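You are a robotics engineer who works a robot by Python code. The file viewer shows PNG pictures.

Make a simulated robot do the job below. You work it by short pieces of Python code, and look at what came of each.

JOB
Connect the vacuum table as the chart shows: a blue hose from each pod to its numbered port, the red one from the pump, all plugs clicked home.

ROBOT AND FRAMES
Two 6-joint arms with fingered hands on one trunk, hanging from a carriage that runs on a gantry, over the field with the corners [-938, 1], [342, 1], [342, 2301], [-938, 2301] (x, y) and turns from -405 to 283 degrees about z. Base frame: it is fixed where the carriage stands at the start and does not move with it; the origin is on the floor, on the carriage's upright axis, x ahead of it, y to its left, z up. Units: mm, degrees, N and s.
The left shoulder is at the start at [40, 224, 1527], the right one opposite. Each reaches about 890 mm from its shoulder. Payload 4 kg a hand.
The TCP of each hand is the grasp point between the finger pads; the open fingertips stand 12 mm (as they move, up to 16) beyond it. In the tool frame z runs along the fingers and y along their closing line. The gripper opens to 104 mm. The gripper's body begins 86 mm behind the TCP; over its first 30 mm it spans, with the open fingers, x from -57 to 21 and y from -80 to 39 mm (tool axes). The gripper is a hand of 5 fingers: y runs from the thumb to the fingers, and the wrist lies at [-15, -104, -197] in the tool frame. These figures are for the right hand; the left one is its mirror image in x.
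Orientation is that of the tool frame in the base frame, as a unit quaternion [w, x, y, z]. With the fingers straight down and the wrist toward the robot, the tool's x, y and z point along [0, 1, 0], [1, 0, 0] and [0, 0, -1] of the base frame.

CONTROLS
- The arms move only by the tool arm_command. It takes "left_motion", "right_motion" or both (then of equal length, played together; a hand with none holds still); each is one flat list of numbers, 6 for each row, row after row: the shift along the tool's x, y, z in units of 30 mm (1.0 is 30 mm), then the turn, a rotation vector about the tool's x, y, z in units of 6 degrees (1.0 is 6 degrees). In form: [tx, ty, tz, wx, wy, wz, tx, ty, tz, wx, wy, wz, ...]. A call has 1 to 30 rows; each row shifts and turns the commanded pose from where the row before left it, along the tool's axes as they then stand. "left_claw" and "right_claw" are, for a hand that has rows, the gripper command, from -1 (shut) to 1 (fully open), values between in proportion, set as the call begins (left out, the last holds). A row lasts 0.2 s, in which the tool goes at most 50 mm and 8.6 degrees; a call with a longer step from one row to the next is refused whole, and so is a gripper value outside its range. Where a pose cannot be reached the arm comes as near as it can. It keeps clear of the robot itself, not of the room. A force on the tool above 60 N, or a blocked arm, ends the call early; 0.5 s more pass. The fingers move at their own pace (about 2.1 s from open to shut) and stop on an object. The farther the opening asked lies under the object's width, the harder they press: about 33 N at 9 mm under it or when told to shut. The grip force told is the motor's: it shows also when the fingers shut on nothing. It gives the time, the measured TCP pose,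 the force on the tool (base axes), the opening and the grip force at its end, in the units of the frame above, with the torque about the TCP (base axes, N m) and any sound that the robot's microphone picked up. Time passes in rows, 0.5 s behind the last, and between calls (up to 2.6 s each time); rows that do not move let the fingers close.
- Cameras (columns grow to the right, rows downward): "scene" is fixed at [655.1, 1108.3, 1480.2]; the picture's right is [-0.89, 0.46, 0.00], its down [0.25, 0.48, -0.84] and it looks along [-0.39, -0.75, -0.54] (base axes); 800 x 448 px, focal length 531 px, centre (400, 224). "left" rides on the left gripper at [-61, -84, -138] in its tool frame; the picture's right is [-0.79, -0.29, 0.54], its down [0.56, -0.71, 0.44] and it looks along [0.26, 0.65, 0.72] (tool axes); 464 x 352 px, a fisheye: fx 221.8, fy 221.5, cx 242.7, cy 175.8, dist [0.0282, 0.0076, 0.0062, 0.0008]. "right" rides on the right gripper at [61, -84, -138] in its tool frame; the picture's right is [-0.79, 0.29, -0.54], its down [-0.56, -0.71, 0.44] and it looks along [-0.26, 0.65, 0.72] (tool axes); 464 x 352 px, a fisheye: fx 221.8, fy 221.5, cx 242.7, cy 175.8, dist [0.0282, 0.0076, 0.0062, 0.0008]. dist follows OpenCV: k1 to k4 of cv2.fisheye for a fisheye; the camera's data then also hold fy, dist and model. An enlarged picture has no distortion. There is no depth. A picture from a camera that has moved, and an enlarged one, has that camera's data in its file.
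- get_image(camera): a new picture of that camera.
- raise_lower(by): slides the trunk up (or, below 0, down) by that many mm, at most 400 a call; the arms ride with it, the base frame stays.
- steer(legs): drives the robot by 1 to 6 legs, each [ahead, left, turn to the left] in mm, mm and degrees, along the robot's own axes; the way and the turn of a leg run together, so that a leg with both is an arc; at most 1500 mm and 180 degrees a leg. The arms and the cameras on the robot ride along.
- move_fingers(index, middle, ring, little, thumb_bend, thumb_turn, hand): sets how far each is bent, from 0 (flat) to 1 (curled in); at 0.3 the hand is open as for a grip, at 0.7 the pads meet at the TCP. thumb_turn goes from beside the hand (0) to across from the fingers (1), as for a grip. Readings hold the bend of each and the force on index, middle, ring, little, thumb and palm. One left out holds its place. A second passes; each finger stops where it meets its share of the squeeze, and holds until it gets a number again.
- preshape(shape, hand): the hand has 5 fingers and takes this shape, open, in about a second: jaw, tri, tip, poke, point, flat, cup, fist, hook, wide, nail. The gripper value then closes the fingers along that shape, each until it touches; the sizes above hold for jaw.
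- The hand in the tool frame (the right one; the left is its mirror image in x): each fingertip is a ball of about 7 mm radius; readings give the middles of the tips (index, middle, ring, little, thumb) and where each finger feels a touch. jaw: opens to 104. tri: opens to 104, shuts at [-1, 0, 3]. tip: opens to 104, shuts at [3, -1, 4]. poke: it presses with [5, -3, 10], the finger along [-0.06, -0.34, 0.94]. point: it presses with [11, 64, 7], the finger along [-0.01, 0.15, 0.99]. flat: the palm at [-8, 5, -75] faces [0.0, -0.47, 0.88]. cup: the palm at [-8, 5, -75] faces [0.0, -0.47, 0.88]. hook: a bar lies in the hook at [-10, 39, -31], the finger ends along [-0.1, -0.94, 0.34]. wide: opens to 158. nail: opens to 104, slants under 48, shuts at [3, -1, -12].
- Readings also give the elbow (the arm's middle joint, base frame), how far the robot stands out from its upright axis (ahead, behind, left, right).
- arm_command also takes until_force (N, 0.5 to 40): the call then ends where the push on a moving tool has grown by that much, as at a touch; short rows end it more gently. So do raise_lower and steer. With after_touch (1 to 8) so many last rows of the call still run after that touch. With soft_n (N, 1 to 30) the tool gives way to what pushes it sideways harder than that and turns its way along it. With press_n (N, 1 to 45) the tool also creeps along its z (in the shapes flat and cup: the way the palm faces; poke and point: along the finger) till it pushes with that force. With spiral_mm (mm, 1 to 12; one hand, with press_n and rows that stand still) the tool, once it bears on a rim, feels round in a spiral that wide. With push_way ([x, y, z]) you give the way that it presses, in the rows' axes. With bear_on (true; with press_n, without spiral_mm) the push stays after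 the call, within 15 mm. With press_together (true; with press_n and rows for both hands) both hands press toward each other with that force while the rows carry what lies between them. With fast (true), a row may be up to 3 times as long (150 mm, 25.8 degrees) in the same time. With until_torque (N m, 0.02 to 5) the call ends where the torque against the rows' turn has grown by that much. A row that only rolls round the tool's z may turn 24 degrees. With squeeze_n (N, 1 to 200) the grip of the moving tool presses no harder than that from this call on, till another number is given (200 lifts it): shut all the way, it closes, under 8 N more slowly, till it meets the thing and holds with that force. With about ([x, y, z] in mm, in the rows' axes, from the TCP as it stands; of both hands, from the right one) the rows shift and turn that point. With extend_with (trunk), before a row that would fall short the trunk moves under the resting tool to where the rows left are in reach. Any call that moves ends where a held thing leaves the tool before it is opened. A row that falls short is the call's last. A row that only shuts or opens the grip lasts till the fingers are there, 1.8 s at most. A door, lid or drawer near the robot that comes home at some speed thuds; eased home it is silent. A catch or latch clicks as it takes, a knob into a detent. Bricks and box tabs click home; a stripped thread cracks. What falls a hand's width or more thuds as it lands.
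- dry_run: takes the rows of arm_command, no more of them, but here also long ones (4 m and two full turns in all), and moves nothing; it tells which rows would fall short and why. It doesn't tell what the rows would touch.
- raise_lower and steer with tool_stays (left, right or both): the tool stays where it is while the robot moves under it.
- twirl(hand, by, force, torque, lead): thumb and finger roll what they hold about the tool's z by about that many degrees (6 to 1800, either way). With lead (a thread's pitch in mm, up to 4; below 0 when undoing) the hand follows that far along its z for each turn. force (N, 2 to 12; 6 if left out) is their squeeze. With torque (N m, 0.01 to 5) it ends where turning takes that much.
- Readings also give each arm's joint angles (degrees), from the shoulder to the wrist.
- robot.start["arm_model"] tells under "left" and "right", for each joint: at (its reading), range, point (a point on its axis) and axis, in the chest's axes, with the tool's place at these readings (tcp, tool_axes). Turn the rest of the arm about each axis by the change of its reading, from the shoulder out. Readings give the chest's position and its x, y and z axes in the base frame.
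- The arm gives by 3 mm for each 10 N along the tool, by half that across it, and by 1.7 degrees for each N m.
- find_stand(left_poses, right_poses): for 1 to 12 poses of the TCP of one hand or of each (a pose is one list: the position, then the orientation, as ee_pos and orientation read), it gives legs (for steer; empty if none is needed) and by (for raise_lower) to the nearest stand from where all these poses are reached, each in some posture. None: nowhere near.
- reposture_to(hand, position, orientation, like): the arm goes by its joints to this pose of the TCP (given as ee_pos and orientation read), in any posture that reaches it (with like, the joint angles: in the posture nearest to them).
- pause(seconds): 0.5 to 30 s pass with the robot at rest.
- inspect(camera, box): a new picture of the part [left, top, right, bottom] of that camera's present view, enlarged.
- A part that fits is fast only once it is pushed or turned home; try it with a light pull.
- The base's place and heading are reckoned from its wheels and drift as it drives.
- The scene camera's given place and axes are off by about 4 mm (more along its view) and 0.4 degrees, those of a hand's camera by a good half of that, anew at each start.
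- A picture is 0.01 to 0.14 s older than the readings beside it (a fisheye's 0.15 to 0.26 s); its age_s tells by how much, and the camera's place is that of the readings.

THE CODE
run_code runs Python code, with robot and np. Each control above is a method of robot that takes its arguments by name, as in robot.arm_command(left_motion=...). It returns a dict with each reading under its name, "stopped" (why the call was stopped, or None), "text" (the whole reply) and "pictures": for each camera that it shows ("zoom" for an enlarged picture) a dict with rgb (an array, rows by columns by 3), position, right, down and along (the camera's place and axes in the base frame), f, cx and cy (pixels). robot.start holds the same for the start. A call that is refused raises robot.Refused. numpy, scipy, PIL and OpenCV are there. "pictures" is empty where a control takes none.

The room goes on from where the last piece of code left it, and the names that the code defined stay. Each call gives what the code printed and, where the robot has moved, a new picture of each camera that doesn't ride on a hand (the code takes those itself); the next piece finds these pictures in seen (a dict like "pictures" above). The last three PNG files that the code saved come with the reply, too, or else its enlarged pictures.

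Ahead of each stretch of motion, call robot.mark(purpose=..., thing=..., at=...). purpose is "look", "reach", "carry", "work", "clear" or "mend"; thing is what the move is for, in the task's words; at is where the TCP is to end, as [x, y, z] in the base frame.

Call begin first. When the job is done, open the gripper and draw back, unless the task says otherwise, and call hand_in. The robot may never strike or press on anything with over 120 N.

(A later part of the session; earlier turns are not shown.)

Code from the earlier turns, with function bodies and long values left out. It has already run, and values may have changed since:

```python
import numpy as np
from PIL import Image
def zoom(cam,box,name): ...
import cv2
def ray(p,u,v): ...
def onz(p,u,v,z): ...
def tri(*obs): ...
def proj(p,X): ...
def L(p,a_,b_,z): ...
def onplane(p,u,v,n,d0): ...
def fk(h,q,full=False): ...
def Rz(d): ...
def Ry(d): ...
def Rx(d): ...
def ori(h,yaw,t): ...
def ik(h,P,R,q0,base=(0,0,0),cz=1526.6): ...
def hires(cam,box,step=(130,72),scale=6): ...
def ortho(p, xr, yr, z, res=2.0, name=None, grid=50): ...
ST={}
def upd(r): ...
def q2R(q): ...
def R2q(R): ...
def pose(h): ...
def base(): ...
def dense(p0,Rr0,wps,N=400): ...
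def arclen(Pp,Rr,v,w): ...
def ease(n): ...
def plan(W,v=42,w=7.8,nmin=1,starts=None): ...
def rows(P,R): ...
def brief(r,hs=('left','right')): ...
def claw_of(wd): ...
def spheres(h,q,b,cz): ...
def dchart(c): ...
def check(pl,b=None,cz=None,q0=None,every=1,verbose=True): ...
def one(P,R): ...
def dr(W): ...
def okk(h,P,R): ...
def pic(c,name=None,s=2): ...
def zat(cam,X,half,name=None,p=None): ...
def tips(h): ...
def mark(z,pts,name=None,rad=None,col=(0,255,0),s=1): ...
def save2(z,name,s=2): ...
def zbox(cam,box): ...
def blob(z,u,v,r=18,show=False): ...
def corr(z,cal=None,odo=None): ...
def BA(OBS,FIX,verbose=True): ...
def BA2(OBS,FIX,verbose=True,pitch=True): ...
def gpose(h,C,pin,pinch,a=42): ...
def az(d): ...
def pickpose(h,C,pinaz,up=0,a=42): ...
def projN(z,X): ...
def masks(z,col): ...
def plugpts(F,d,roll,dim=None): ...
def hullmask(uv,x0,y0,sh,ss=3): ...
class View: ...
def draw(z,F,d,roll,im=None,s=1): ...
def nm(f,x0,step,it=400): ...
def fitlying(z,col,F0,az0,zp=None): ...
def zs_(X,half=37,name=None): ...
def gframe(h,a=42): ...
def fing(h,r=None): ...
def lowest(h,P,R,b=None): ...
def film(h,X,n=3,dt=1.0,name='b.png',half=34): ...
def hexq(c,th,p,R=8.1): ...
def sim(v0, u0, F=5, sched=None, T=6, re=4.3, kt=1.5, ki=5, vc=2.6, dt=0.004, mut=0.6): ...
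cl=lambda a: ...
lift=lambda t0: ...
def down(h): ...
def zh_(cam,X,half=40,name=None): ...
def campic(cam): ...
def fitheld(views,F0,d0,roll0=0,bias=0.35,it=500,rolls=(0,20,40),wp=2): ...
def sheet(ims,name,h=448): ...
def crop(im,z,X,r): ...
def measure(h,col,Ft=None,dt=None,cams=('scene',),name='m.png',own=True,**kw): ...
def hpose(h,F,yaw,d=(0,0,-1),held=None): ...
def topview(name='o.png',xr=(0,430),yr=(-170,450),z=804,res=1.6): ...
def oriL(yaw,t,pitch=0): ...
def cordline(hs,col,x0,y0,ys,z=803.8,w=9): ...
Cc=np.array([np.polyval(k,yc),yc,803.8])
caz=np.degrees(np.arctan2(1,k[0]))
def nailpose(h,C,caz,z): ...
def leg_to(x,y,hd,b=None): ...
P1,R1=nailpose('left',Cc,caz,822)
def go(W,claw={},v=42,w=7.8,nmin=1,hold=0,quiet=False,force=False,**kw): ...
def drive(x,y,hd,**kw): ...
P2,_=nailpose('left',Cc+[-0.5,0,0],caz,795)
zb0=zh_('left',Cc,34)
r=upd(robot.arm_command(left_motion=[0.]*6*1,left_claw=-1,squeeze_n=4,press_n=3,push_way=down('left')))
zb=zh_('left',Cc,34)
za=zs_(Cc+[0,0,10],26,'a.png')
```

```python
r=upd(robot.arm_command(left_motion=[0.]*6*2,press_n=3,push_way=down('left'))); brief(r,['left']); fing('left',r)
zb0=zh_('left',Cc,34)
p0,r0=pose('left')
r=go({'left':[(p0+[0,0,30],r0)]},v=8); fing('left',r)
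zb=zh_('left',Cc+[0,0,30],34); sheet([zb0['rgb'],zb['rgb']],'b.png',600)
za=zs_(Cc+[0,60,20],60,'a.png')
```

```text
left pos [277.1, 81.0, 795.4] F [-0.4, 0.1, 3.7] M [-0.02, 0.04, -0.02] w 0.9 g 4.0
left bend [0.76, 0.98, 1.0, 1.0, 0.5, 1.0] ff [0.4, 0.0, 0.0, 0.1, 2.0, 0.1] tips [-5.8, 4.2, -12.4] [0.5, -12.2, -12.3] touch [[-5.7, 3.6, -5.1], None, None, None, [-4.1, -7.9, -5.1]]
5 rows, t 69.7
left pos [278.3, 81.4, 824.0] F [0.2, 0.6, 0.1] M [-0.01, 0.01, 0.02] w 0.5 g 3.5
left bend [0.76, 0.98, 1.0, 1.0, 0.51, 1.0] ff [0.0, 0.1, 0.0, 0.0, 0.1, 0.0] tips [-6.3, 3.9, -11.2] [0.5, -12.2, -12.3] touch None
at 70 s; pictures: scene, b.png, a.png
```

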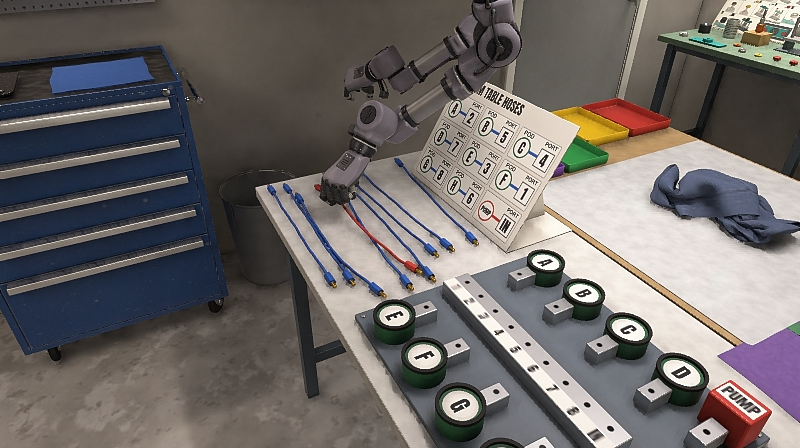

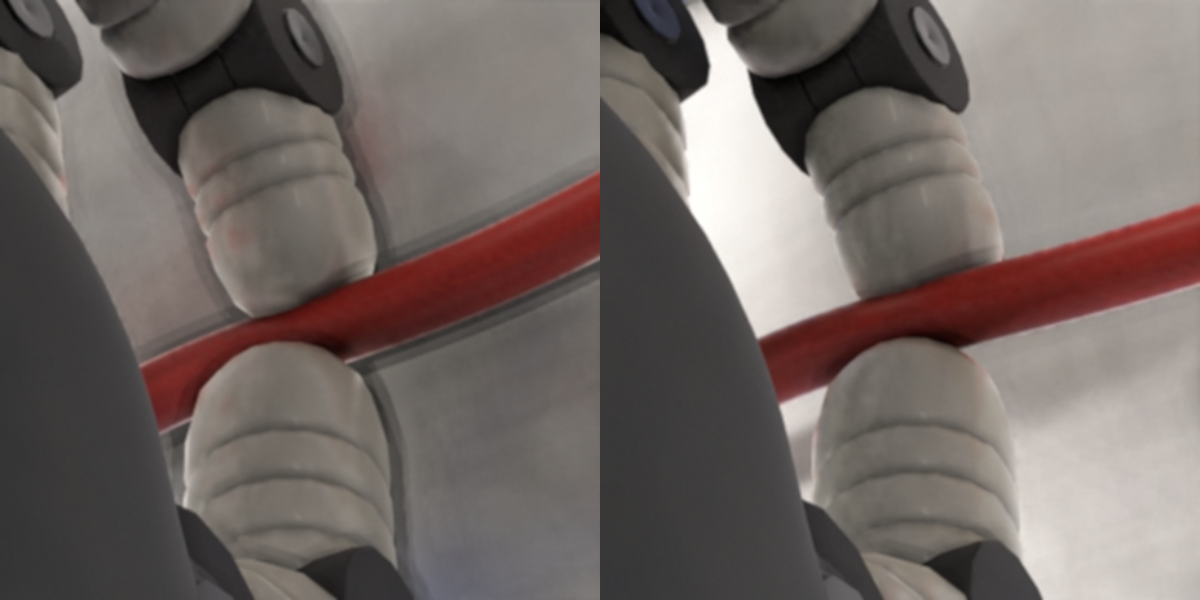

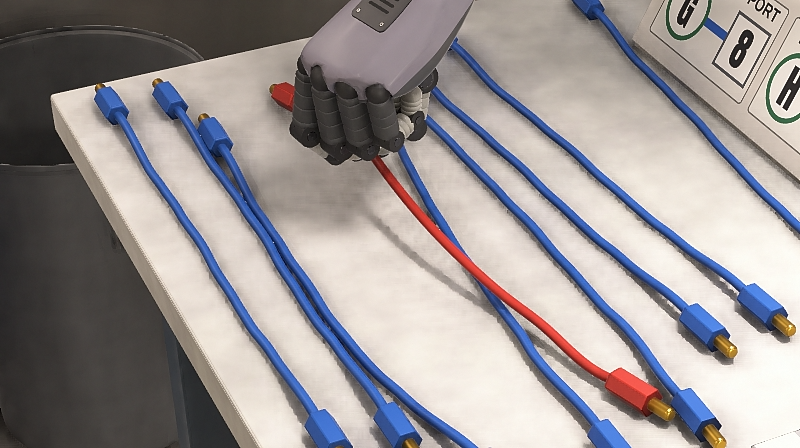

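```python
robot.mark(purpose='carry',thing='red hose',at=[262,160,820])
p0,r0=pose('left')
r=go({'left':[(p0+[-8,40,-5],r0),(p0+[-16,82,-4],r0)]},v=14); fing('left',r)
zb=zh_('left',pose('left')[0]+[0,0,8],60,'b.png')
za=zs_([265,160,815],70,'a.png')
```

```text
8 rows, t 71.8
left pos [262.4, 163.1, 819.7] F [-0.4, 0.6, -0.5] M [-0.03, 0.01, 0.01] w 0.5 g 3.8
left bend [0.76, 0.98, 1.0, 1.0, 0.51, 1.0] ff [0.0, 0.0, 0.0, 0.0, 0.0, 0.1] tips [-6.3, 3.9, -11.2] [0.5, -12.2, -12.3] touch None
at 72 s; pictures: scene, b.png, a.png
```

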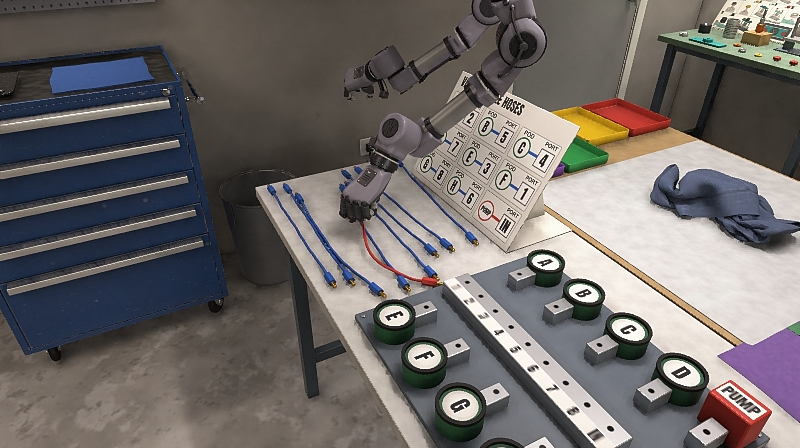

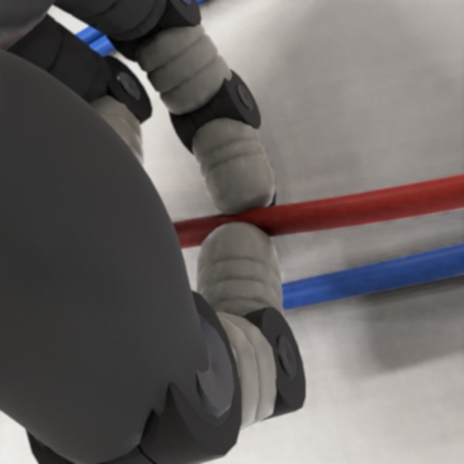

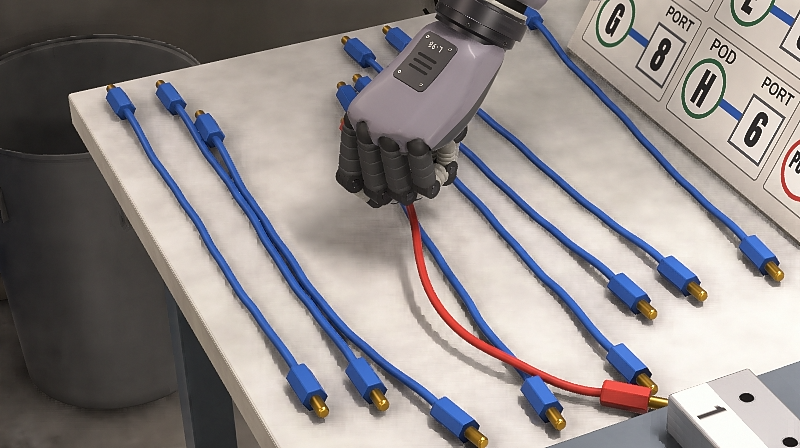

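```python
robot.mark(purpose='mend',thing='red hose',at=[315,95,802])
p0,r0=pose('left')
r=go({'left':[(np.array([295,140,824.]),r0),(np.array([316,105,816.]),r0),(np.array([316,98,803.]),r0)]},v=20)
p0,r0=pose('left')
r=go({'left':[(p0+[0,0,1],r0),(p0+[0,0,14],r0),(p0+[-12,70,28],r0)]},claw={'left':claw_of(17)},v=12,quiet=True)
hs=topview()
zb=zh_('left',pose('left')[0]+[0,0,-20],70,'b.png')
```

```text
7 rows, t 73.6
left pos [316.7, 95.5, 804.6] F [-0.3, 0.9, -0.4] M [0.01, 0.04, 0.0] w 0.5 g 4.1
at 76 s; pictures: scene, o.png, b.png
```

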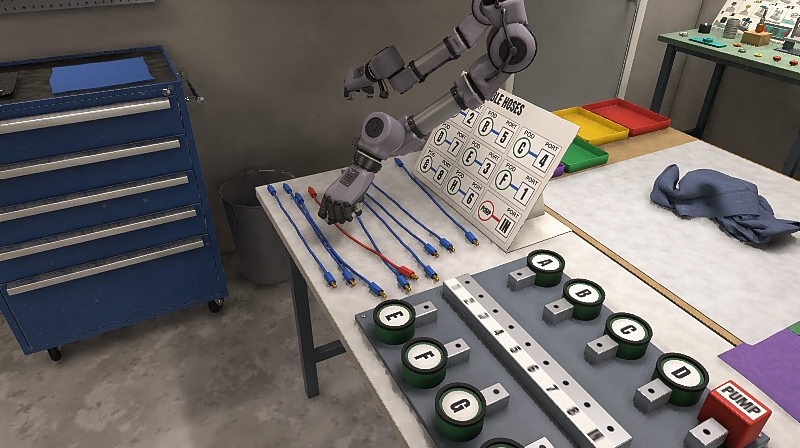

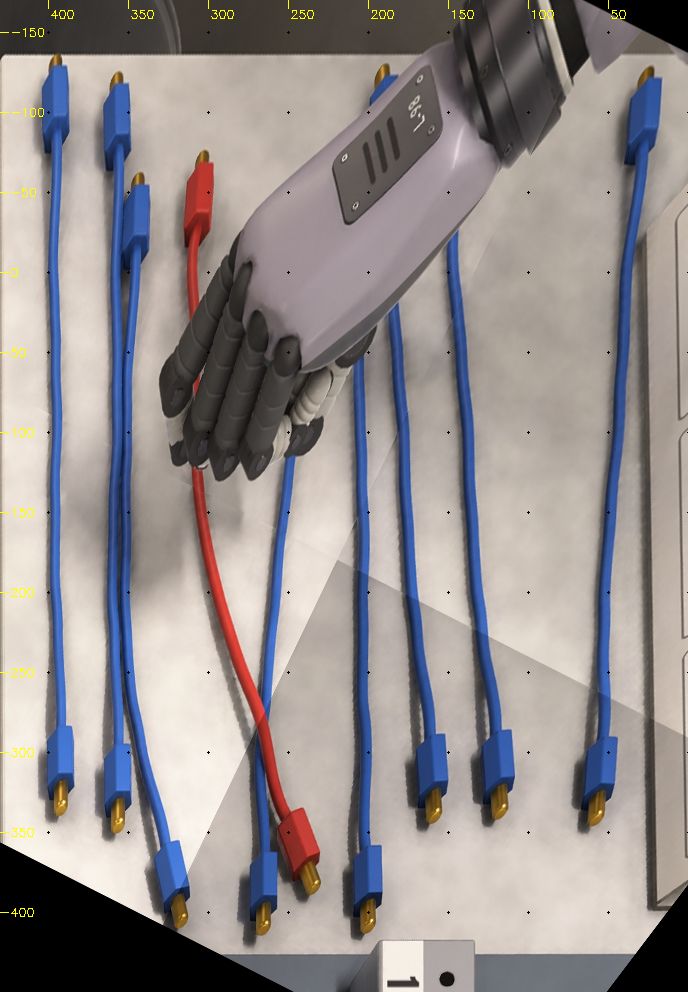

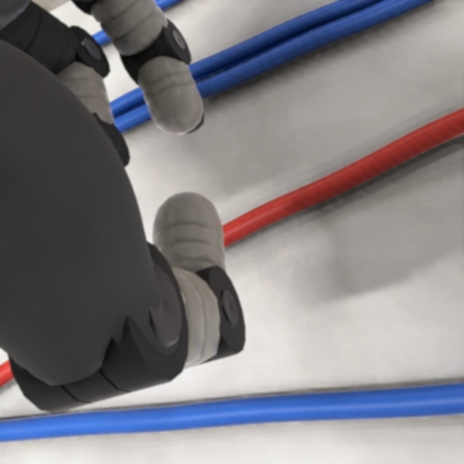

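```python
def pickcord(h,C,caz,sq=6):
    P2,R1=nailpose(h,C,caz,794); p0,_=pose(h)
    r=go({h:[(P2+[0,0,11],R1)]},v=18,quiet=True)
    r=go({h:[(P2-[0,0,1],R1)]},v=4,until_force=3.0,quiet=True)
    r=upd(robot.arm_command(**{h+'_motion':[0.]*6*3,h+'_claw':-1},squeeze_n=sq,press_n=3,push_way=down(h))); brief(r,[h]); fing(h,r)
cl_=cordline(hs,'red',307,140,np.arange(140,201,10)); print(cl_)
k=np.polyfit(cl_[:,1],cl_[:,0],1); yc=171; Cc=np.array([np.interp(yc,cl_[:,1],cl_[:,0]),yc,803.3]); caz=np.degrees(np.arctan2(1,k[0])); print(Cc,caz)
zb=zh_('left',Cc,45); mark(zb,[Cc],'c.png')
robot.mark(purpose='reach',thing='red hose',at=[float(x) for x in Cc])
pickcord('left',Cc,caz)
zb0=zh_('left',Cc,34)
p0,r0=pose('left')
robot.mark(purpose='carry',thing='red hose',at=[float(x) for x in p0+[0,0,70]])
r=go({'left':[(p0+[0,0,70],r0)]},v=12); fing('left',r)
zb=zh_('left',Cc+[0,0,70],34); sheet([zb0['rgb'],zb['rgb']],'b.png',600)
za=zs_([290,160,840],75,'a.png')
```

```text
[[305.6 140.    6.5]
 [304.4 150.    6.6]
 [302.8 160.    6.9]
 [301.  170.    6.9]
 [299.  180.    7.1]
 [296.7 190.    7.1]
 [294.2 200.    7.4]]
[300.8 171.  803.3] 100.8003717289645
5 rows, t 78.6
STOPPED: stopped in row 5 (left hand): the force on the tool changed by as much as was asked; the commanded pose now lies on the row's line, as far along as the tool got
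left pos [302.4, 173.7, 794.5] F [0.8, 0.4, 0.9] M [-0.06, -0.02, 0.0] w 16.4 g 0.1
left pos [302.1, 174.2, 794.1] F [-0.2, -0.6, 4.0] M [-0.04, -0.01, 0.01] w 2.2 g 5.9
left bend [0.76, 0.95, 0.97, 0.98, 0.52, 1.0] ff [1.9, 0.1, 0.1, 0.0, 1.7, 0.0] tips [-5.1, 5.1, -12.6] [0.2, -10.2, -14.4] touch [[-6.8, 4.5, -5.9], None, None, None, [-4.6, -5.2, -6.0]]
8 rows, t 82.0
left pos [300.3, 174.8, 863.8] F [0.3, -0.4, -0.9] M [0.02, 0.02, 0.02] w 0.9 g 6.2
left bend [0.76, 1.0, 1.0, 1.0, 0.52, 1.0] ff [0.0, 0.1, 0.0, 0.0, 0.0, 0.0] tips [-5.1, 5.1, -12.6] [-0.3, -9.6, -12.9] touch None
at 82 s; pictures: scene, c.png, b.png, a.png
```

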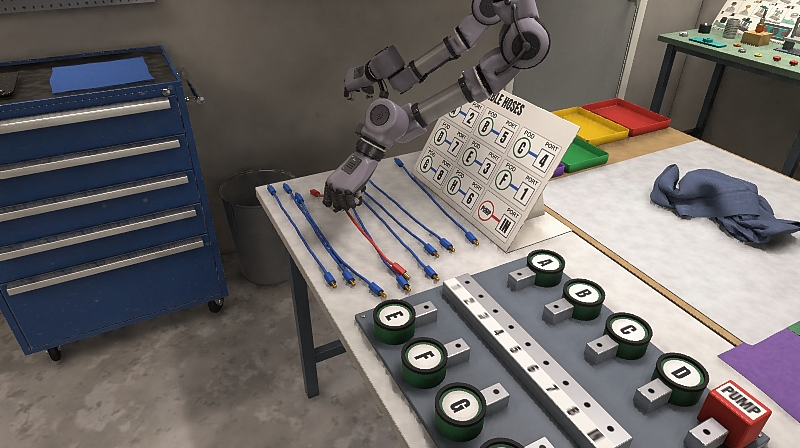

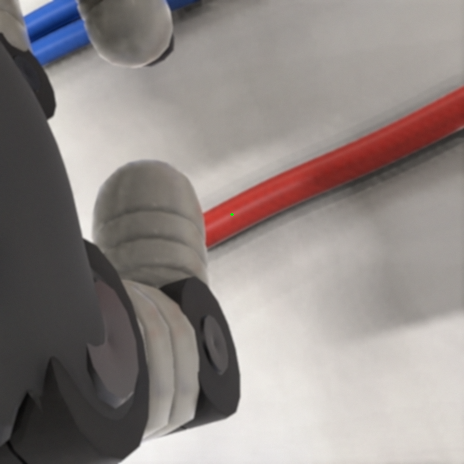

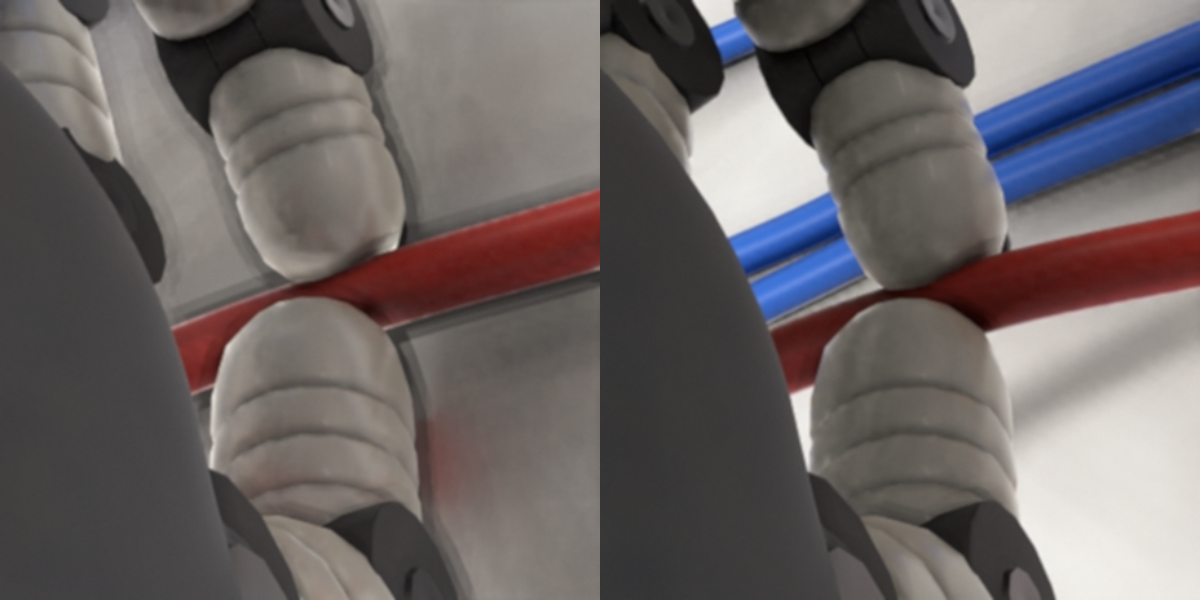

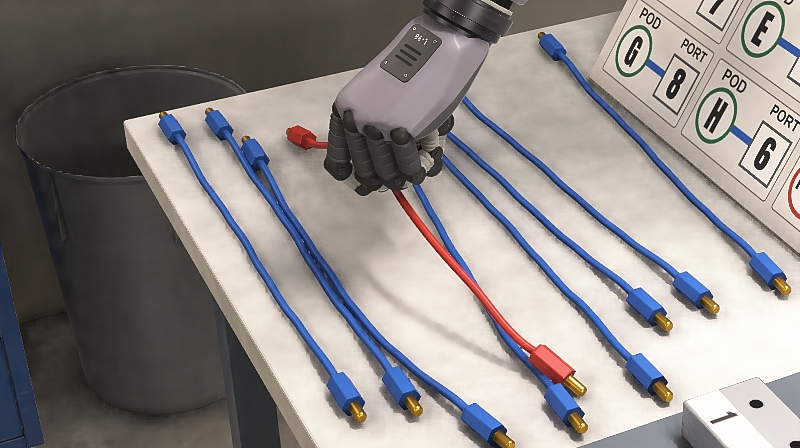

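```python
p0,r0=pose('left')
W={'left':[(p0+[15,25,195],r0)]}; check(plan(W))
robot.mark(purpose='carry',thing='red hose',at=[float(x) for x in W['left'][-1][0]])
r=go(W,v=20); fing('left',r)
ims=[]
X=pose('left')[0]+[0,0,-120]
for i in range(3):
    if i: upd(robot.pause(seconds=0.5))
    z=zs_(X,85); ims.append(z['rgb'][:,200:600])
sheet(ims,'a.png')
zb=zh_('left',pose('left')[0]+[0,0,5],50,'b.png')
```

```text
left ikerr 0.0 chart (106, 'elbow', 0) qend [-41.  17.   0. 131. -18. -68.  60.] maxdq 9.0 j2min 4.0 j6 -68.0 -37.0
12 rows, t 84.9
left pos [314.4, 196.7, 1058.6] F [-0.4, 0.3, -0.8] M [0.01, -0.01, 0.02] w 0.8 g 5.7
left bend [0.76, 1.0, 1.0, 1.0, 0.52, 1.0] ff [0.0, 0.0, 0.0, 0.0, 0.0, 0.0] tips [-5.1, 5.1, -12.6] [-0.3, -9.6, -12.9] touch None
at 87 s; pictures: scene, a.png, b.png
```

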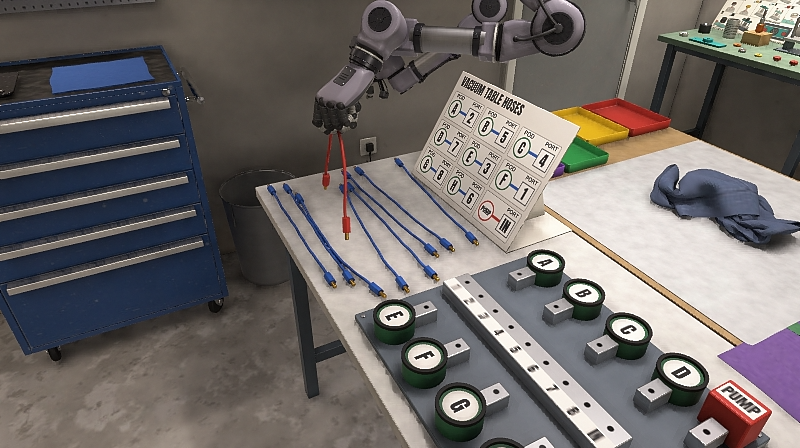

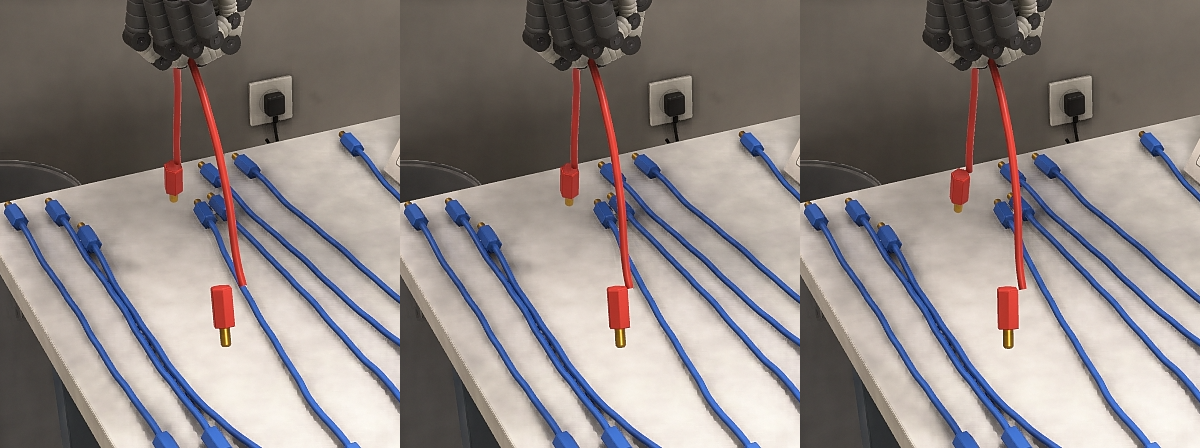

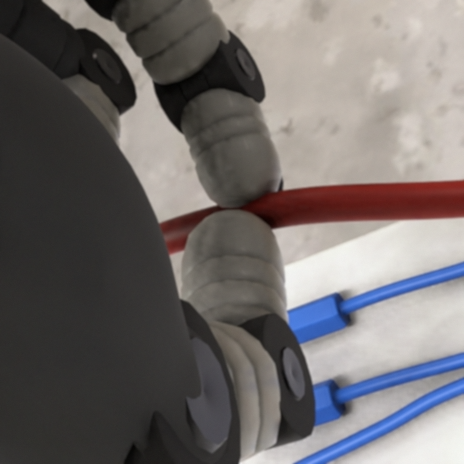

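```python
def pinblobs(z,col='red',amin=0.15):
    b,p=masks(z,col); n,lab,st,cen=cv2.connectedComponentsWithStats((p>0.5).astype(np.uint8)); out=[]
    bd=cv2.dilate((b>0.5).astype(np.uint8),np.ones((7,7),np.uint8))
    for i in range(1,n):
        if st[i,4]>12 and (bd[lab==i]>0).sum()>2: out.append((cen[i]+.5,st[i,4]))
    return out
tr=[]
for i in range(10):
    if i: r=upd(robot.pause(seconds=0.5))
    z=zs_(X+[0,0,-70],45); b,_=masks(z,'red'); m=cv2.erode((b>.5).astype(np.uint8),np.ones((17,17),np.uint8))
    n,lab,st,cen=cv2.connectedComponentsWithStats(m)
    print(ST['time_s'],[cen[j].round(1) for j in range(1,n)])
Image.fromarray(z['rgb']).save('a.png'); pic('left','left.png')
```

```text
86.3 [array([358.4,  11.4]), array([480.2, 227. ])]
90.4 [array([359.7,  11.7]), array([480.9, 226.8])]
91.2 [array([359.6,  11.8]), array([479.6, 226.8])]
92.0 [array([354.7,  12.3]), array([476.1, 228. ])]
92.7 [array([349.3,  12.6]), array([470.2, 229.5])]
93.5 [array([351.1,  12.4]), array([471. , 229.3])]
94.2 [array([346.1,  12.8]), array([464.7, 230.8])]
95.0 [array([341. ,  13.2]), array([457.3, 232.1])]
95.7 [array([336. ,  13.5]), array([449.8, 233. ])]
96.5 [array([337.1,  13.4]), array([450. , 233.2])]
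at 97 s; pictures: scene, a.png, left.png
```

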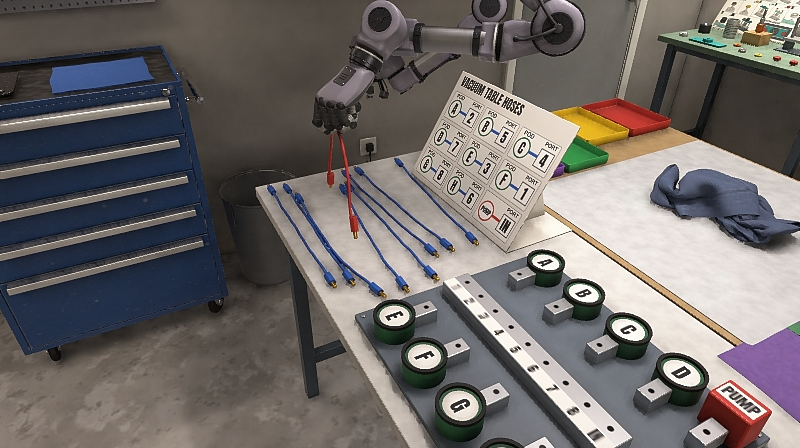

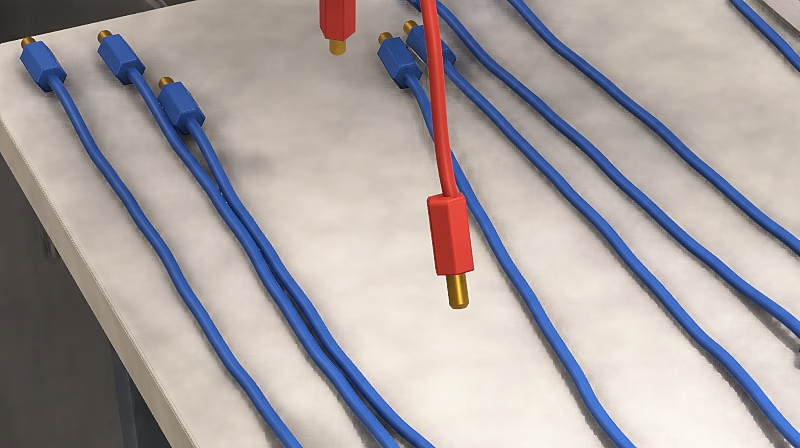

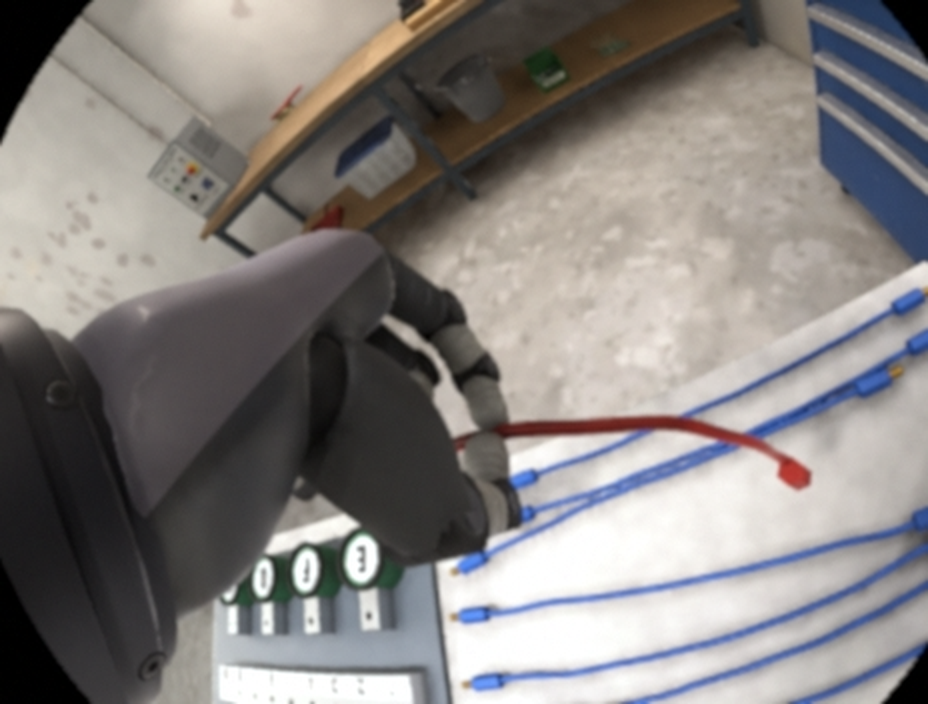

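```python
def cp(cam):
    p=robot.get_image(camera=cam)['pictures'][cam]; p=dict(p); p['cam']=cam; return corr(p)
pl_=cp('left'); ps=cp('scene')
def bodyblobs(z,col,k):
    b,_=masks(z,col); m=cv2.erode((b>.5).astype(np.uint8),cv2.getStructuringElement(cv2.MORPH_ELLIPSE,(k,k)))
    n,lab,st,cen=cv2.connectedComponentsWithStats(m); return [(cen[j]+.5,st[j,4]) for j in range(1,n)]
print(bodyblobs(pl_,'red',11),bodyblobs(ps,'red',6))
pL,RL=pose('left'); ring=pL+RL@[-3,-2,-8]; print('ring',ring)
bl=max(bodyblobs(pl_,'red',11),key=lambda t:t[1])[0]
for c_,a_ in bodyblobs(ps,'red',6):
    if 300<c_[0]<380: 
        X_=onplane(ps,*c_,RL[:,1],RL[:,1]@ring); print(c_,tri((ps,*c_),(pl_,*bl)),'plane',X_,RL.T@(X_-ring))
pic('right','right.png')
```

```text
[] [(array([631.5, 116.2]), np.int32(1077)), (array([333.4, 177.5]), np.int32(7)), (array([355.2, 223.7]), np.int32(21)), (array([732.3, 421. ]), np.int32(1303))]
ring [ 313.   193.4 1066.3]
Traceback (most recent call last):
  File "code53", line 10, in <module>
    bl=max(bodyblobs(pl_,'red',11),key=lambda t:t[1])[0]
       ~~~^^^^^^^^^^^^^^^^^^^^^^^^^^^^^^^^^^^^^^^^^^^
ValueError: max() iterable argument is empty
at 100 s; pictures: none, as the robot has not moved
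```

```python
B_=bodyblobs(pl_,'red',8); print(B_); bl=max(B_,key=lambda t:t[0][0])[0]
for c_,a_ in bodyblobs(ps,'red',6):
    if 300<c_[0]<380: 
        X_=onplane(ps,*c_,RL[:,1],RL[:,1]@ring); T_=tri((ps,*c_),(pl_,*bl)); print(c_,T_,RL.T@(T_[0]-ring),'plane',X_,RL.T@(X_-ring))
pic('right','right.png')
```

```text
[(array([395., 229.]), np.int32(10))]
[333.4 177.5] (array([295.9,  86. , 907.5]), [4.0, 4.0]) [-101.9  -36.2  159.3] plane [318.6 162.  948.1] [-31.5  -0.  118.3]
[355.2 223.7] (array([286.5,  88.3, 790.3]), [40.5, 40.5]) [-97.4 -44.8 276.5] plane [304.4 237.8 870.8] [ 46.   -0.  195.3]
at 102 s; pictures: right.png
```

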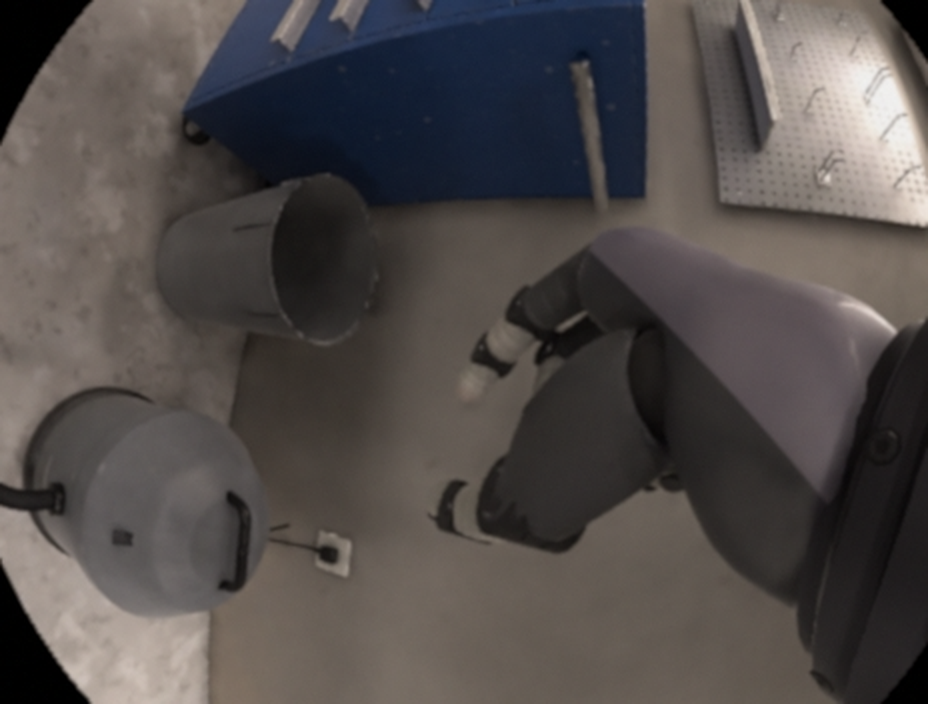

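```python
def minlat(h,dx,z,R,cz,q0,lim=-10):
    last=None;q=q0
    for l in np.arange(260,-121,-15):
        q,e,_=ik(h,[dx,l*(1 if h=='left' else -1),z],R,q,cz=cz)
        if e<1 and q[1]>=lim: last=(int(l),q.round().astype(int).tolist())
        elif last: break
    return last
for cz in (1526,1590):
    for yaw,pt in ((-45,20),(-45,35),(-70,20),(-70,35),(-100,20),(-100,35)):
        print(cz,'L',yaw,pt,[minlat('left',dx,1025,oriL(yaw,0,-pt),cz,[0,20,0,100,40,-70,-40]) for dx in (330,430)])
    for yaw in (10,30,50):
        print(cz,'R',yaw,[minlat('right',dx,860,ori('right',yaw,30),cz,[0,10,0,70,40,-50,-30]) for dx in (260,350,440)])
```

```text
1526 L -45 20 [(110, [-27, -9, 0, 125, 39, -62, -59]), (110, [-10, -7, 0, 112, 37, -64, -54])]
1526 L -45 35 [(65, [-30, -8, 0, 120, 60, -51, -76]), (65, [-14, -7, 0, 109, 56, -52, -69])]
1526 L -70 20 [(65, [-17, -9, 0, 119, 46, -84, -72]), (50, [0, -9, 0, 103, 44, -82, -70])]
1526 L -70 35 [(20, [-18, -7, 0, 113, 63, -75, -80]), (5, [-2, -8, 0, 97, 61, -74, -78])]
1526 L -100 20 [(50, [-3, -9, 0, 106, 50, -108, -85]), (35, [15, -9, 0, 85, 50, -103, -87])]
1526 L -100 35 [(-10, [-1, -10, 0, 97, 63, -102, -88]), (-25, [17, -9, 0, 74, 63, -97, -91])]
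1526 R 10 [(80, [-26, -9, 0, 95, 39, -43, -30]), (80, [-13, -9, 0, 85, 36, -44, -24]), (65, [2, -9, 0, 70, 34, -43, -22])]
1526 R 30 [(65, [-19, -8, 0, 91, 42, -59, -42]), (50, [-5, -9, 0, 78, 39, -58, -39]), (35, [12, -9, 0, 59, 40, -54, -39])]
1526 R 50 [(50, [-11, -9, 0, 84, 39, -73, -54]), (35, [4, -9, 0, 68, 39, -71, -52]), (20, [26, -9, 0, 37, 44, -62, -58])]
1590 L -45 20 [(95, [-25, -9, 0, 112, 43, -54, -67]), (95, [-9, -8, 0, 100, 40, -55, -62])]
1590 L -45 35 [(50, [-27, -8, 0, 106, 68, -46, -87]), (35, [-11, -9, 0, 95, 62, -46, -82])]
1590 L -70 20 [(50, [-15, -9, 0, 106, 47, -76, -80]), (35, [1, -10, 0, 90, 46, -74, -78])]
1590 L -70 35 [(5, [-15, -8, 0, 98, 66, -70, -91]), (-10, [1, -8, 0, 82, 65, -68, -90])]
1590 L -100 20 [(35, [-1, -10, 0, 92, 47, -99, -95]), (20, [17, -9, 0, 69, 48, -94, -96])]
1590 L -100 35 [(-10, [2, -8, 0, 81, 63, -96, -99]), (-40, [23, -9, 0, 52, 63, -89, -105])]
1590 R 10 [(65, [-19, -8, 0, 77, 49, -34, -41]), (50, [-5, -9, 0, 65, 44, -33, -36]), (200, [34, 9, 0, 2, 92, -39, -82])]
1590 R 30 [(35, [-12, -9, 0, 71, 46, -49, -52]), (20, [4, -10, 0, 55, 46, -46, -50]), None]
1590 R 50 [(35, [-3, -8, 0, 63, 44, -62, -63]), (125, [34, 2, 0, 2, 65, -55, -90]), None]
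at 102 s; pictures: none, as the robot has not moved
```

```python
def rel2w(b,x,y,z): return np.r_[np.array(b[:2])+Rz(b[2])[:2,:2]@[x,y],z]
def w2rel(b,P): return np.r_[Rz(-b[2])[:2,:2]@(np.array(P[:2])-b[:2]),P[2]]
for yaw,pt in ((-45,55),(-60,45),(-60,60),(-80,45),(-80,60),(-100,45),(-100,60)):
    print('L',yaw,pt,[minlat('left',dx,1010,oriL(yaw,0,-pt),1526,[0,20,0,100,60,-70,-60]) for dx in (300,380,460)])
b0=base(); pL,RL=pose('left')
WL=[(pL+[0,0,25],oriL(-45,0,-55))]
WR=[(rel2w(b0,310,-200,1000),ori('right',b0[2]+20,30))]
pl=plan({'left':WL,'right':WR}); qe=check(pl); print(dr({'left':WL,'right':WR}))
def ride(b0,b1,poses,q0,stay=(),n=8,cz=None):
    q=dict(q0); worst={}
    for s in np.linspace(0,1,n+1):
        b=tuple(np.array(b0)+(np.array(b1)-b0)*s); pl={}
        for h,(P,R) in poses.items():
            pl[h]=one(P,R) if h in stay else one(rel2w(b,*w2rel(b0,P)),Rz(b[2]-b0[2])@R)
        sp={}
        for h in pl:
            q[h],e,_=ik(h,pl[h][0][0],pl[h][1][0],q[h],b,cz or ST['chest position'][2]); sp[h]=spheres(h,q[h],b,cz or ST['chest position'][2])
            w=worst.setdefault(h,dict(e=0,ch=1e9,j2=99)); w['e']=max(w['e'],round(e)); w['j2']=min(w['j2'],round(q[h][1])); w['ch']=min(w['ch'],round(min(dchart(c)-r for c,r,t in sp[h])))
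        if len(sp)==2: worst['arms']=min(worst.get('arms',1e9),round(min(np.linalg.norm(c-c2)-r-r2 for c,r,t in sp['left'] for c2,r2,t2 in sp['right'])))
    print(worst,{h:q[h].round() for h in q}); return {h:(pl[h][0][0],pl[h][1][0]) for h in pl},q
b1=(-110,60,15); ps1,q1=ride(b0,b1,{'left':WL[0],'right':WR[0]},qe,stay=('left',)); print(w2rel(b1,ps1['left'][0]))
b2=(-215,889,15); ps2,q2=ride(b1,b2,ps1,q1); print(ps2['left'][0],ps2['right'][0])
```

```text
L -45 55 [(-10, [-31, -9, 0, 103, 101, -51, -116]), (-10, [-20, -8, 0, 97, 97, -48, -110]), (-25, [-7, -10, 0, 86, 94, -46, -107])]
L -60 45 [(-10, [-27, -10, 0, 109, 76, -63, -95]), (-10, [-14, -9, 0, 100, 75, -61, -90]), (-25, [-1, -9, 0, 88, 73, -59, -89])]
L -60 60 [(-55, [-23, -10, 0, 94, 98, -65, -114]), (-55, [-11, -9, 0, 85, 98, -63, -111]), (-70, [3, -9, 0, 70, 98, -61, -113])]
L -80 45 [(-25, [-16, -8, 0, 102, 75, -81, -93]), (-40, [-3, -9, 0, 89, 74, -80, -92]), (-55, [12, -9, 0, 72, 74, -77, -94])]
L -80 60 [(-70, [-12, -9, 0, 86, 91, -82, -106]), (-85, [2, -9, 0, 72, 91, -80, -107]), (-100, [21, -9, 0, 47, 94, -78, -114])]
L -100 45 [(-25, [-4, -8, 0, 91, 74, -100, -94]), (-55, [11, -10, 0, 73, 71, -96, -97]), (-70, [32, -9, 0, 41, 73, -90, -107])]
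L -100 60 [(-70, [2, -9, 0, 73, 86, -99, -104]), (-85, [19, -9, 0, 49, 86, -96, -111]), None]
left ikerr 40.3 chart (155, 'elbow', 0) qend [ -61.   55.    0.  101. -131.  -53.  172.] maxdq 27.0 j2min 16.0 j6 -68.0 -30.0
right ikerr 0.0 chart (110, 'elbow', 2) qend [-24.  17.   0. 118.  52. -62. -10.] maxdq 20.0 j2min -12.0 j6 -62.0 -33.0
arms (333, 'upper', 'upper', 3)
(9, ['left hand would fall short: row 7, 8, 9 (row 7: joint 6 at its end (1 is at the shoulder); short by 1.0 mm and 5.0 degrees; another posture of the arm reaches the last pose; with extend_with the robot looks for a place from which the rows are in reach)', "right hand would fall short: row 2, 3, 4, 5, 6, 7, 8, 9 (row 2: the arm would meet the robot's body; short by 5.0 mm and 3.0 degrees; another posture of the arm reaches the last pose; with extend_with the robot looks for a place from which the rows are in reach)"])
{'left': {'e': 190, 'ch': 53, 'j2': -2}, 'right': {'e': 0, 'ch': 273, 'j2': 17}, 'arms': 220} {'left': array([ -4.,  -2.,   0.,  75., -79.,  62.,  67.]), 'right': array([-24.,  17.,   0., 118.,  52., -62., -10.])}
[ 445.3   22.2 1083.3]
{'left': {'e': 0, 'ch': 48, 'j2': -2}, 'right': {'e': 0, 'ch': 82, 'j2': 17}, 'arms': 220} {'left': array([ -4.,  -2.,   0.,  75., -79.,  62.,  67.]), 'right': array([-24.,  17.,   0., 118.,  52., -62., -10.])}
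[ 209.4 1025.7 1083.3] [ 136.2  776.  1000. ]
at 102 s; pictures: scene
```

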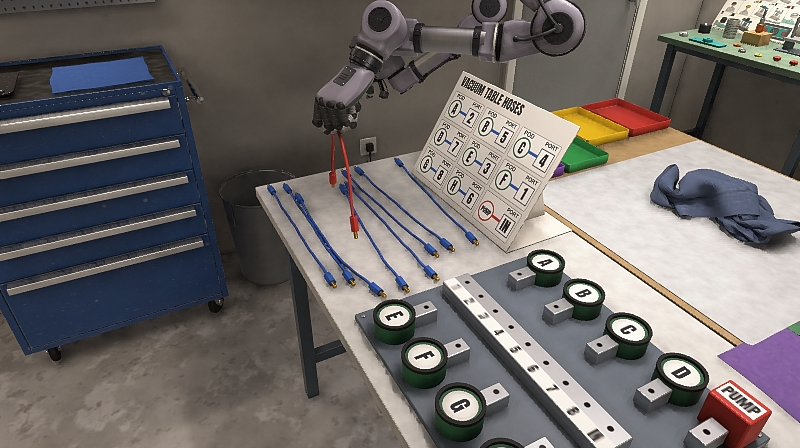

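```python
def fkw(h,q,b=None,cz=None):
    b=b or base(); cz=cz or ST['chest position'][2]; p,R=fk(h,q); Rb=Rz(b[2]); return Rb@p+[b[0],b[1],cz],Rb@R
def jway(h,targets,n=5):
    """waypoints along joint-space lines; targets: (P,R,seed)"""
    q0=np.array(ST[h+'_joint angles'],float); p0,r0=pose(h); q0=ik(h,p0,r0,q0,base(),ST['chest position'][2])[0]; out=[]
    for P,R,seed in targets:
        q1,e,_=ik(h,P,R,q0 if seed is None else seed,base(),ST['chest position'][2]); assert e<2,(h,e,q1)
        out+=[fkw(h,q0+(q1-q0)*s) for s in np.linspace(0,1,n+1)[1:-1]]+[(np.array(P,float),R)]; q0=q1
    return out
SEEDL=[-5,0,0,85,95,-65,-108]; SEEDR=[-15,5,0,100,45,-60,-25]
b0=base()
WL=jway('left',[(rel2w(b0,430,10,1090),oriL(b0[2]-60,0,-58),SEEDL)],6)
WR=jway('right',[(rel2w(b0,300,-215,985),ori('right',b0[2]+20,30),SEEDR)],6)
for P,R in WL: print(P,'x tilt',round(np.degrees(np.arcsin(R[2,0]))))
print([w[0] for w in WR])
pl=plan({'left':WL,'right':WR},v=36,w=6.5); qe=check(pl); print(len(pl['left'][0]),dr({'left':WL,'right':WR}))
ps2,q2=ride(b0,(-215,880,15),{'left':WL[-1],'right':WR[-1]},qe); print(ps2['left'][0],ps2['right'][0])
```

```text
[ 290.3  147.1 1006.7] x tilt -4
[269.4  83.4 977.2] x tilt -14
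[255.3   9.7 970.3] x tilt -22
[250.1 -68.9 987. ] x tilt -23
[ 254.9 -145.4 1027.7] x tilt -14
[ 270.4 -211.1 1090. ] x tilt 0
[array([ -32.2, -441.8,  897.6]), array([ -51.2, -455. ,  893.2]), array([ -47.1, -449.3,  892.3]), array([ -23.6, -426.3,  903.2]), array([  10. , -386.8,  932.9]), array([  41.2, -333.5,  985. ])]
left ikerr 0.0 chart (132, 'elbow', 10) qend [ -9.  -2.   0. 102.  93. -60. -89.] maxdq 7.0 j2min -2.0 j6 -68.0 -60.0
right ikerr 0.0 chart (114, 'elbow', 0) qend [-26.  20.   0. 116.  55. -58. -13.] maxdq 8.0 j2min -9.0 j6 -58.0 -37.0
arms (223, 'thumb', 'index', 24)
25 (14, ['every row is in reach'])
{'left': {'e': 0, 'ch': 110, 'j2': -2}, 'right': {'e': 0, 'ch': 57, 'j2': 20}, 'arms': 223} {'left': array([ -9.,  -2.,   0., 102.,  93., -60., -89.]), 'right': array([-26.,  20.,   0., 116.,  55., -58., -13.])}
[ 197.8 1001.  1090. ] [130.4 750.  985. ]
at 102 s; pictures: scene
```

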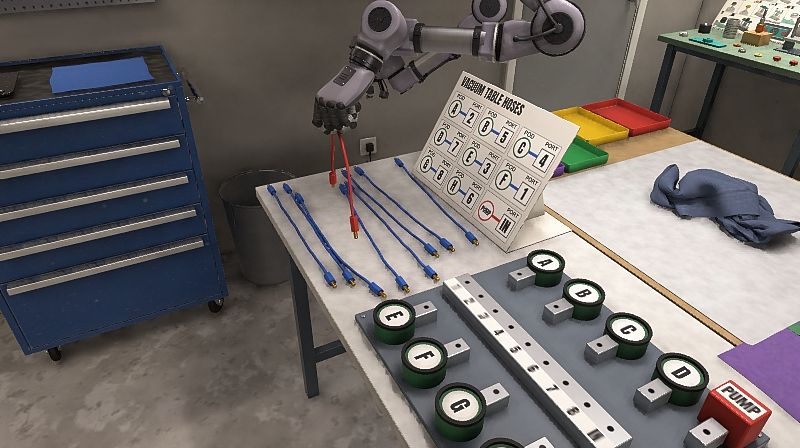

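```python
def yawpitchL(R):
    x=R[:,0]; yaw=np.degrees(np.arctan2(x[1],x[0]))-90; M=ori('left',yaw,0).T@R; return yaw,-np.degrees(np.arctan2(M[2,1],M[2,2]))
def craneway(P1,yaw1,pt1,n=4,pw=1.0):
    p0,r0=pose('left'); y0,t0=yawpitchL(r0); y0=(y0-yaw1+180)%360-180+yaw1
    return [(p0+(np.array(P1,float)-p0)*s,oriL(y0+(yaw1-y0)*s,0,-(t0+(pt1-t0)*s**pw))) for s in np.linspace(0,1,n+1)[1:]]
WL=craneway(rel2w(b0,330,200,1075),b0[2]-60,58,5,1.8)
pl=plan({'left':WL,'right':WR},v=36,w=6.5); qe=check(pl); print(len(pl['left'][0]),dr({'left':WL,'right':WR}),WL[-1][0])
r=upd(robot.preshape(shape='tri',hand='right'))
robot.mark(purpose='carry',thing='red hose',at=[float(x) for x in WL[-1][0]])
r=go({'left':WL,'right':WR},claw={'right':claw_of(42)},v=36,w=6.5); print(ST['right_fingertips'],ST['right_bend'])
z=zs_(pose('left')[0]+[0,0,-100],85,'a.png')
zb=zh_('left',pose('left')[0]+pose('left')[1]@[0,0,-8],50,'b.png')
```

```text
left ikerr 0.0 chart (150, 'elbow', 4) qend [ -23.   36.    0.   98.  141.  -58. -112.] maxdq 40.0 j2min 12.0 j6 -68.0 -11.0
right ikerr 0.0 chart (114, 'elbow', 0) qend [-26.  20.   0. 116.  55. -58. -13.] maxdq 10.0 j2min -9.0 j6 -58.0 -37.0
arms (337, 'upper', 'upper', 0)
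22 (12, ['every row is in reach']) [ 285.9    3.  1075. ]
21 rows, t 108.6
left pos [286.9, 4.4, 1074.9] F [-0.3, 0.2, -0.8] M [-0.04, -0.02, 0.0] w 0.7 g 6.2
right pos [40.8, -334.4, 983.9] F [0.5, 0.2, 0.8] M [-0.01, 0.02, -0.01] w 41.4 g 0.0
[[7.9, 28.0, 4.3], [-9.5, 27.5, 3.8], [-26.3, -6.4, -54.3], [-42.2, -9.3, -61.3], [0.5, -29.4, 2.5]] [0.54, 0.54, 0.95, 0.96, 0.54, 1.0]
at 109 s; pictures: scene, a.png, b.png
```

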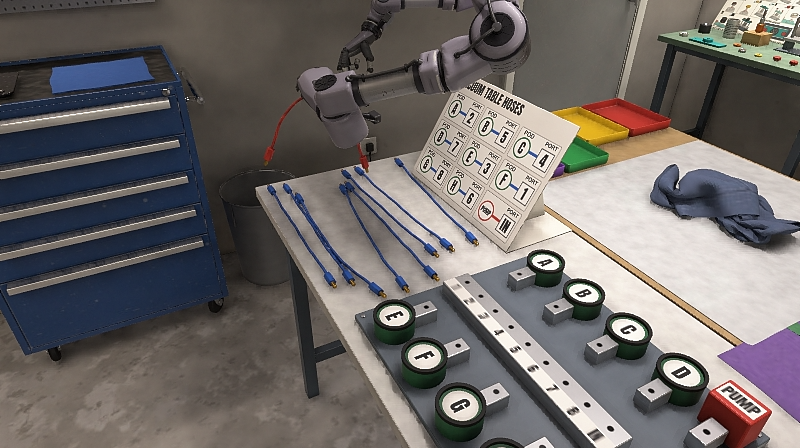

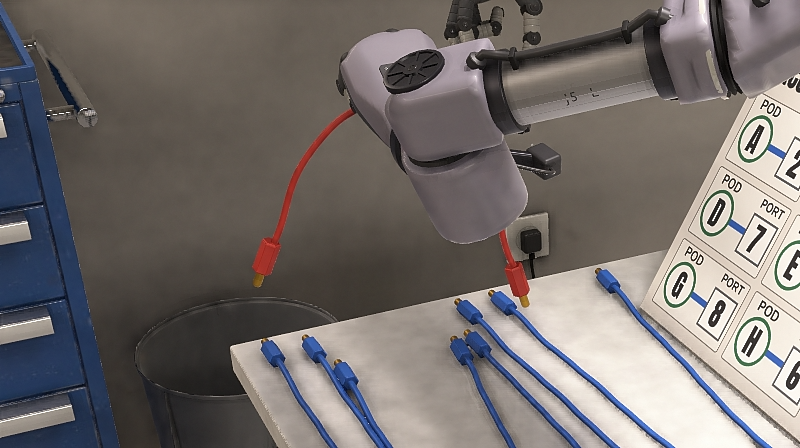

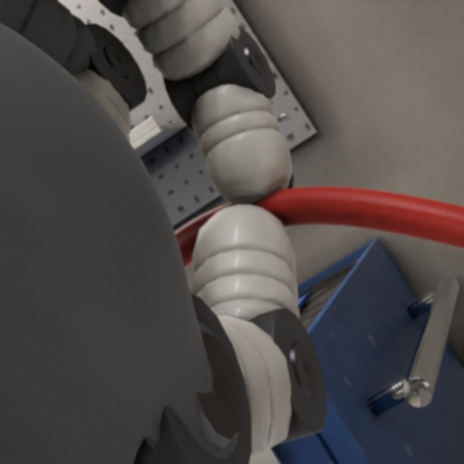

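```python
b0=base(); cur={h:pose(h) for h in ('left','right')}; q0={h:ST[h+'_joint angles'] for h in cur}
b1=(-109,148,-20); ps1,q1=ride(b0,b1,cur,q0,stay=('left',))
b2=(-215,885,15); ps2,q2=ride(b1,b2,ps1,q1); print(ps2['left'][0],ps2['right'][0])
robot.mark(purpose='carry',thing='red hose',at=[float(x) for x in ps2['left'][0]])
drive(*b1,tool_stays='left'); print(ST['left_joint angles'])
```

```text
{'left': {'e': 0, 'ch': 148, 'j2': 0}, 'right': {'e': 0, 'ch': 192, 'j2': 21}, 'arms': 212} {'left': array([ -2.,  -0.,   0.,  93.,  95., -72., -91.]), 'right': array([-26.,  21.,   0., 115.,  56., -58., -13.])}
{'left': {'e': 0, 'ch': 134, 'j2': 0}, 'right': {'e': 0, 'ch': 56, 'j2': 21}, 'arms': 212} {'left': array([ -2.,  -0.,   0.,  93.,  95., -72., -91.]), 'right': array([-26.,  21.,   0., 115.,  56., -58., -13.])}
[ 191.7  994.4 1074.9] [130.9 754.1 983.9]
left pos [288.1, 4.1, 1074.2] F [0.4, 0.0, 0.3] M [0.03, 0.01, -0.02] w 0.7 g 6.5
right pos [99.0, -157.5, 984.5] F [-0.3, 0.0, 0.0] M [0.03, -0.01, 0.02] w 41.4 g 0.0
t 113.0 base [-110.5, 148.1, -20.0] [-105.7, 148.5, 1526.6]
[-2.8, -0.3, 0.0, 93.4, 94.5, -71.5, -91.1]
at 113 s; pictures: scene
```

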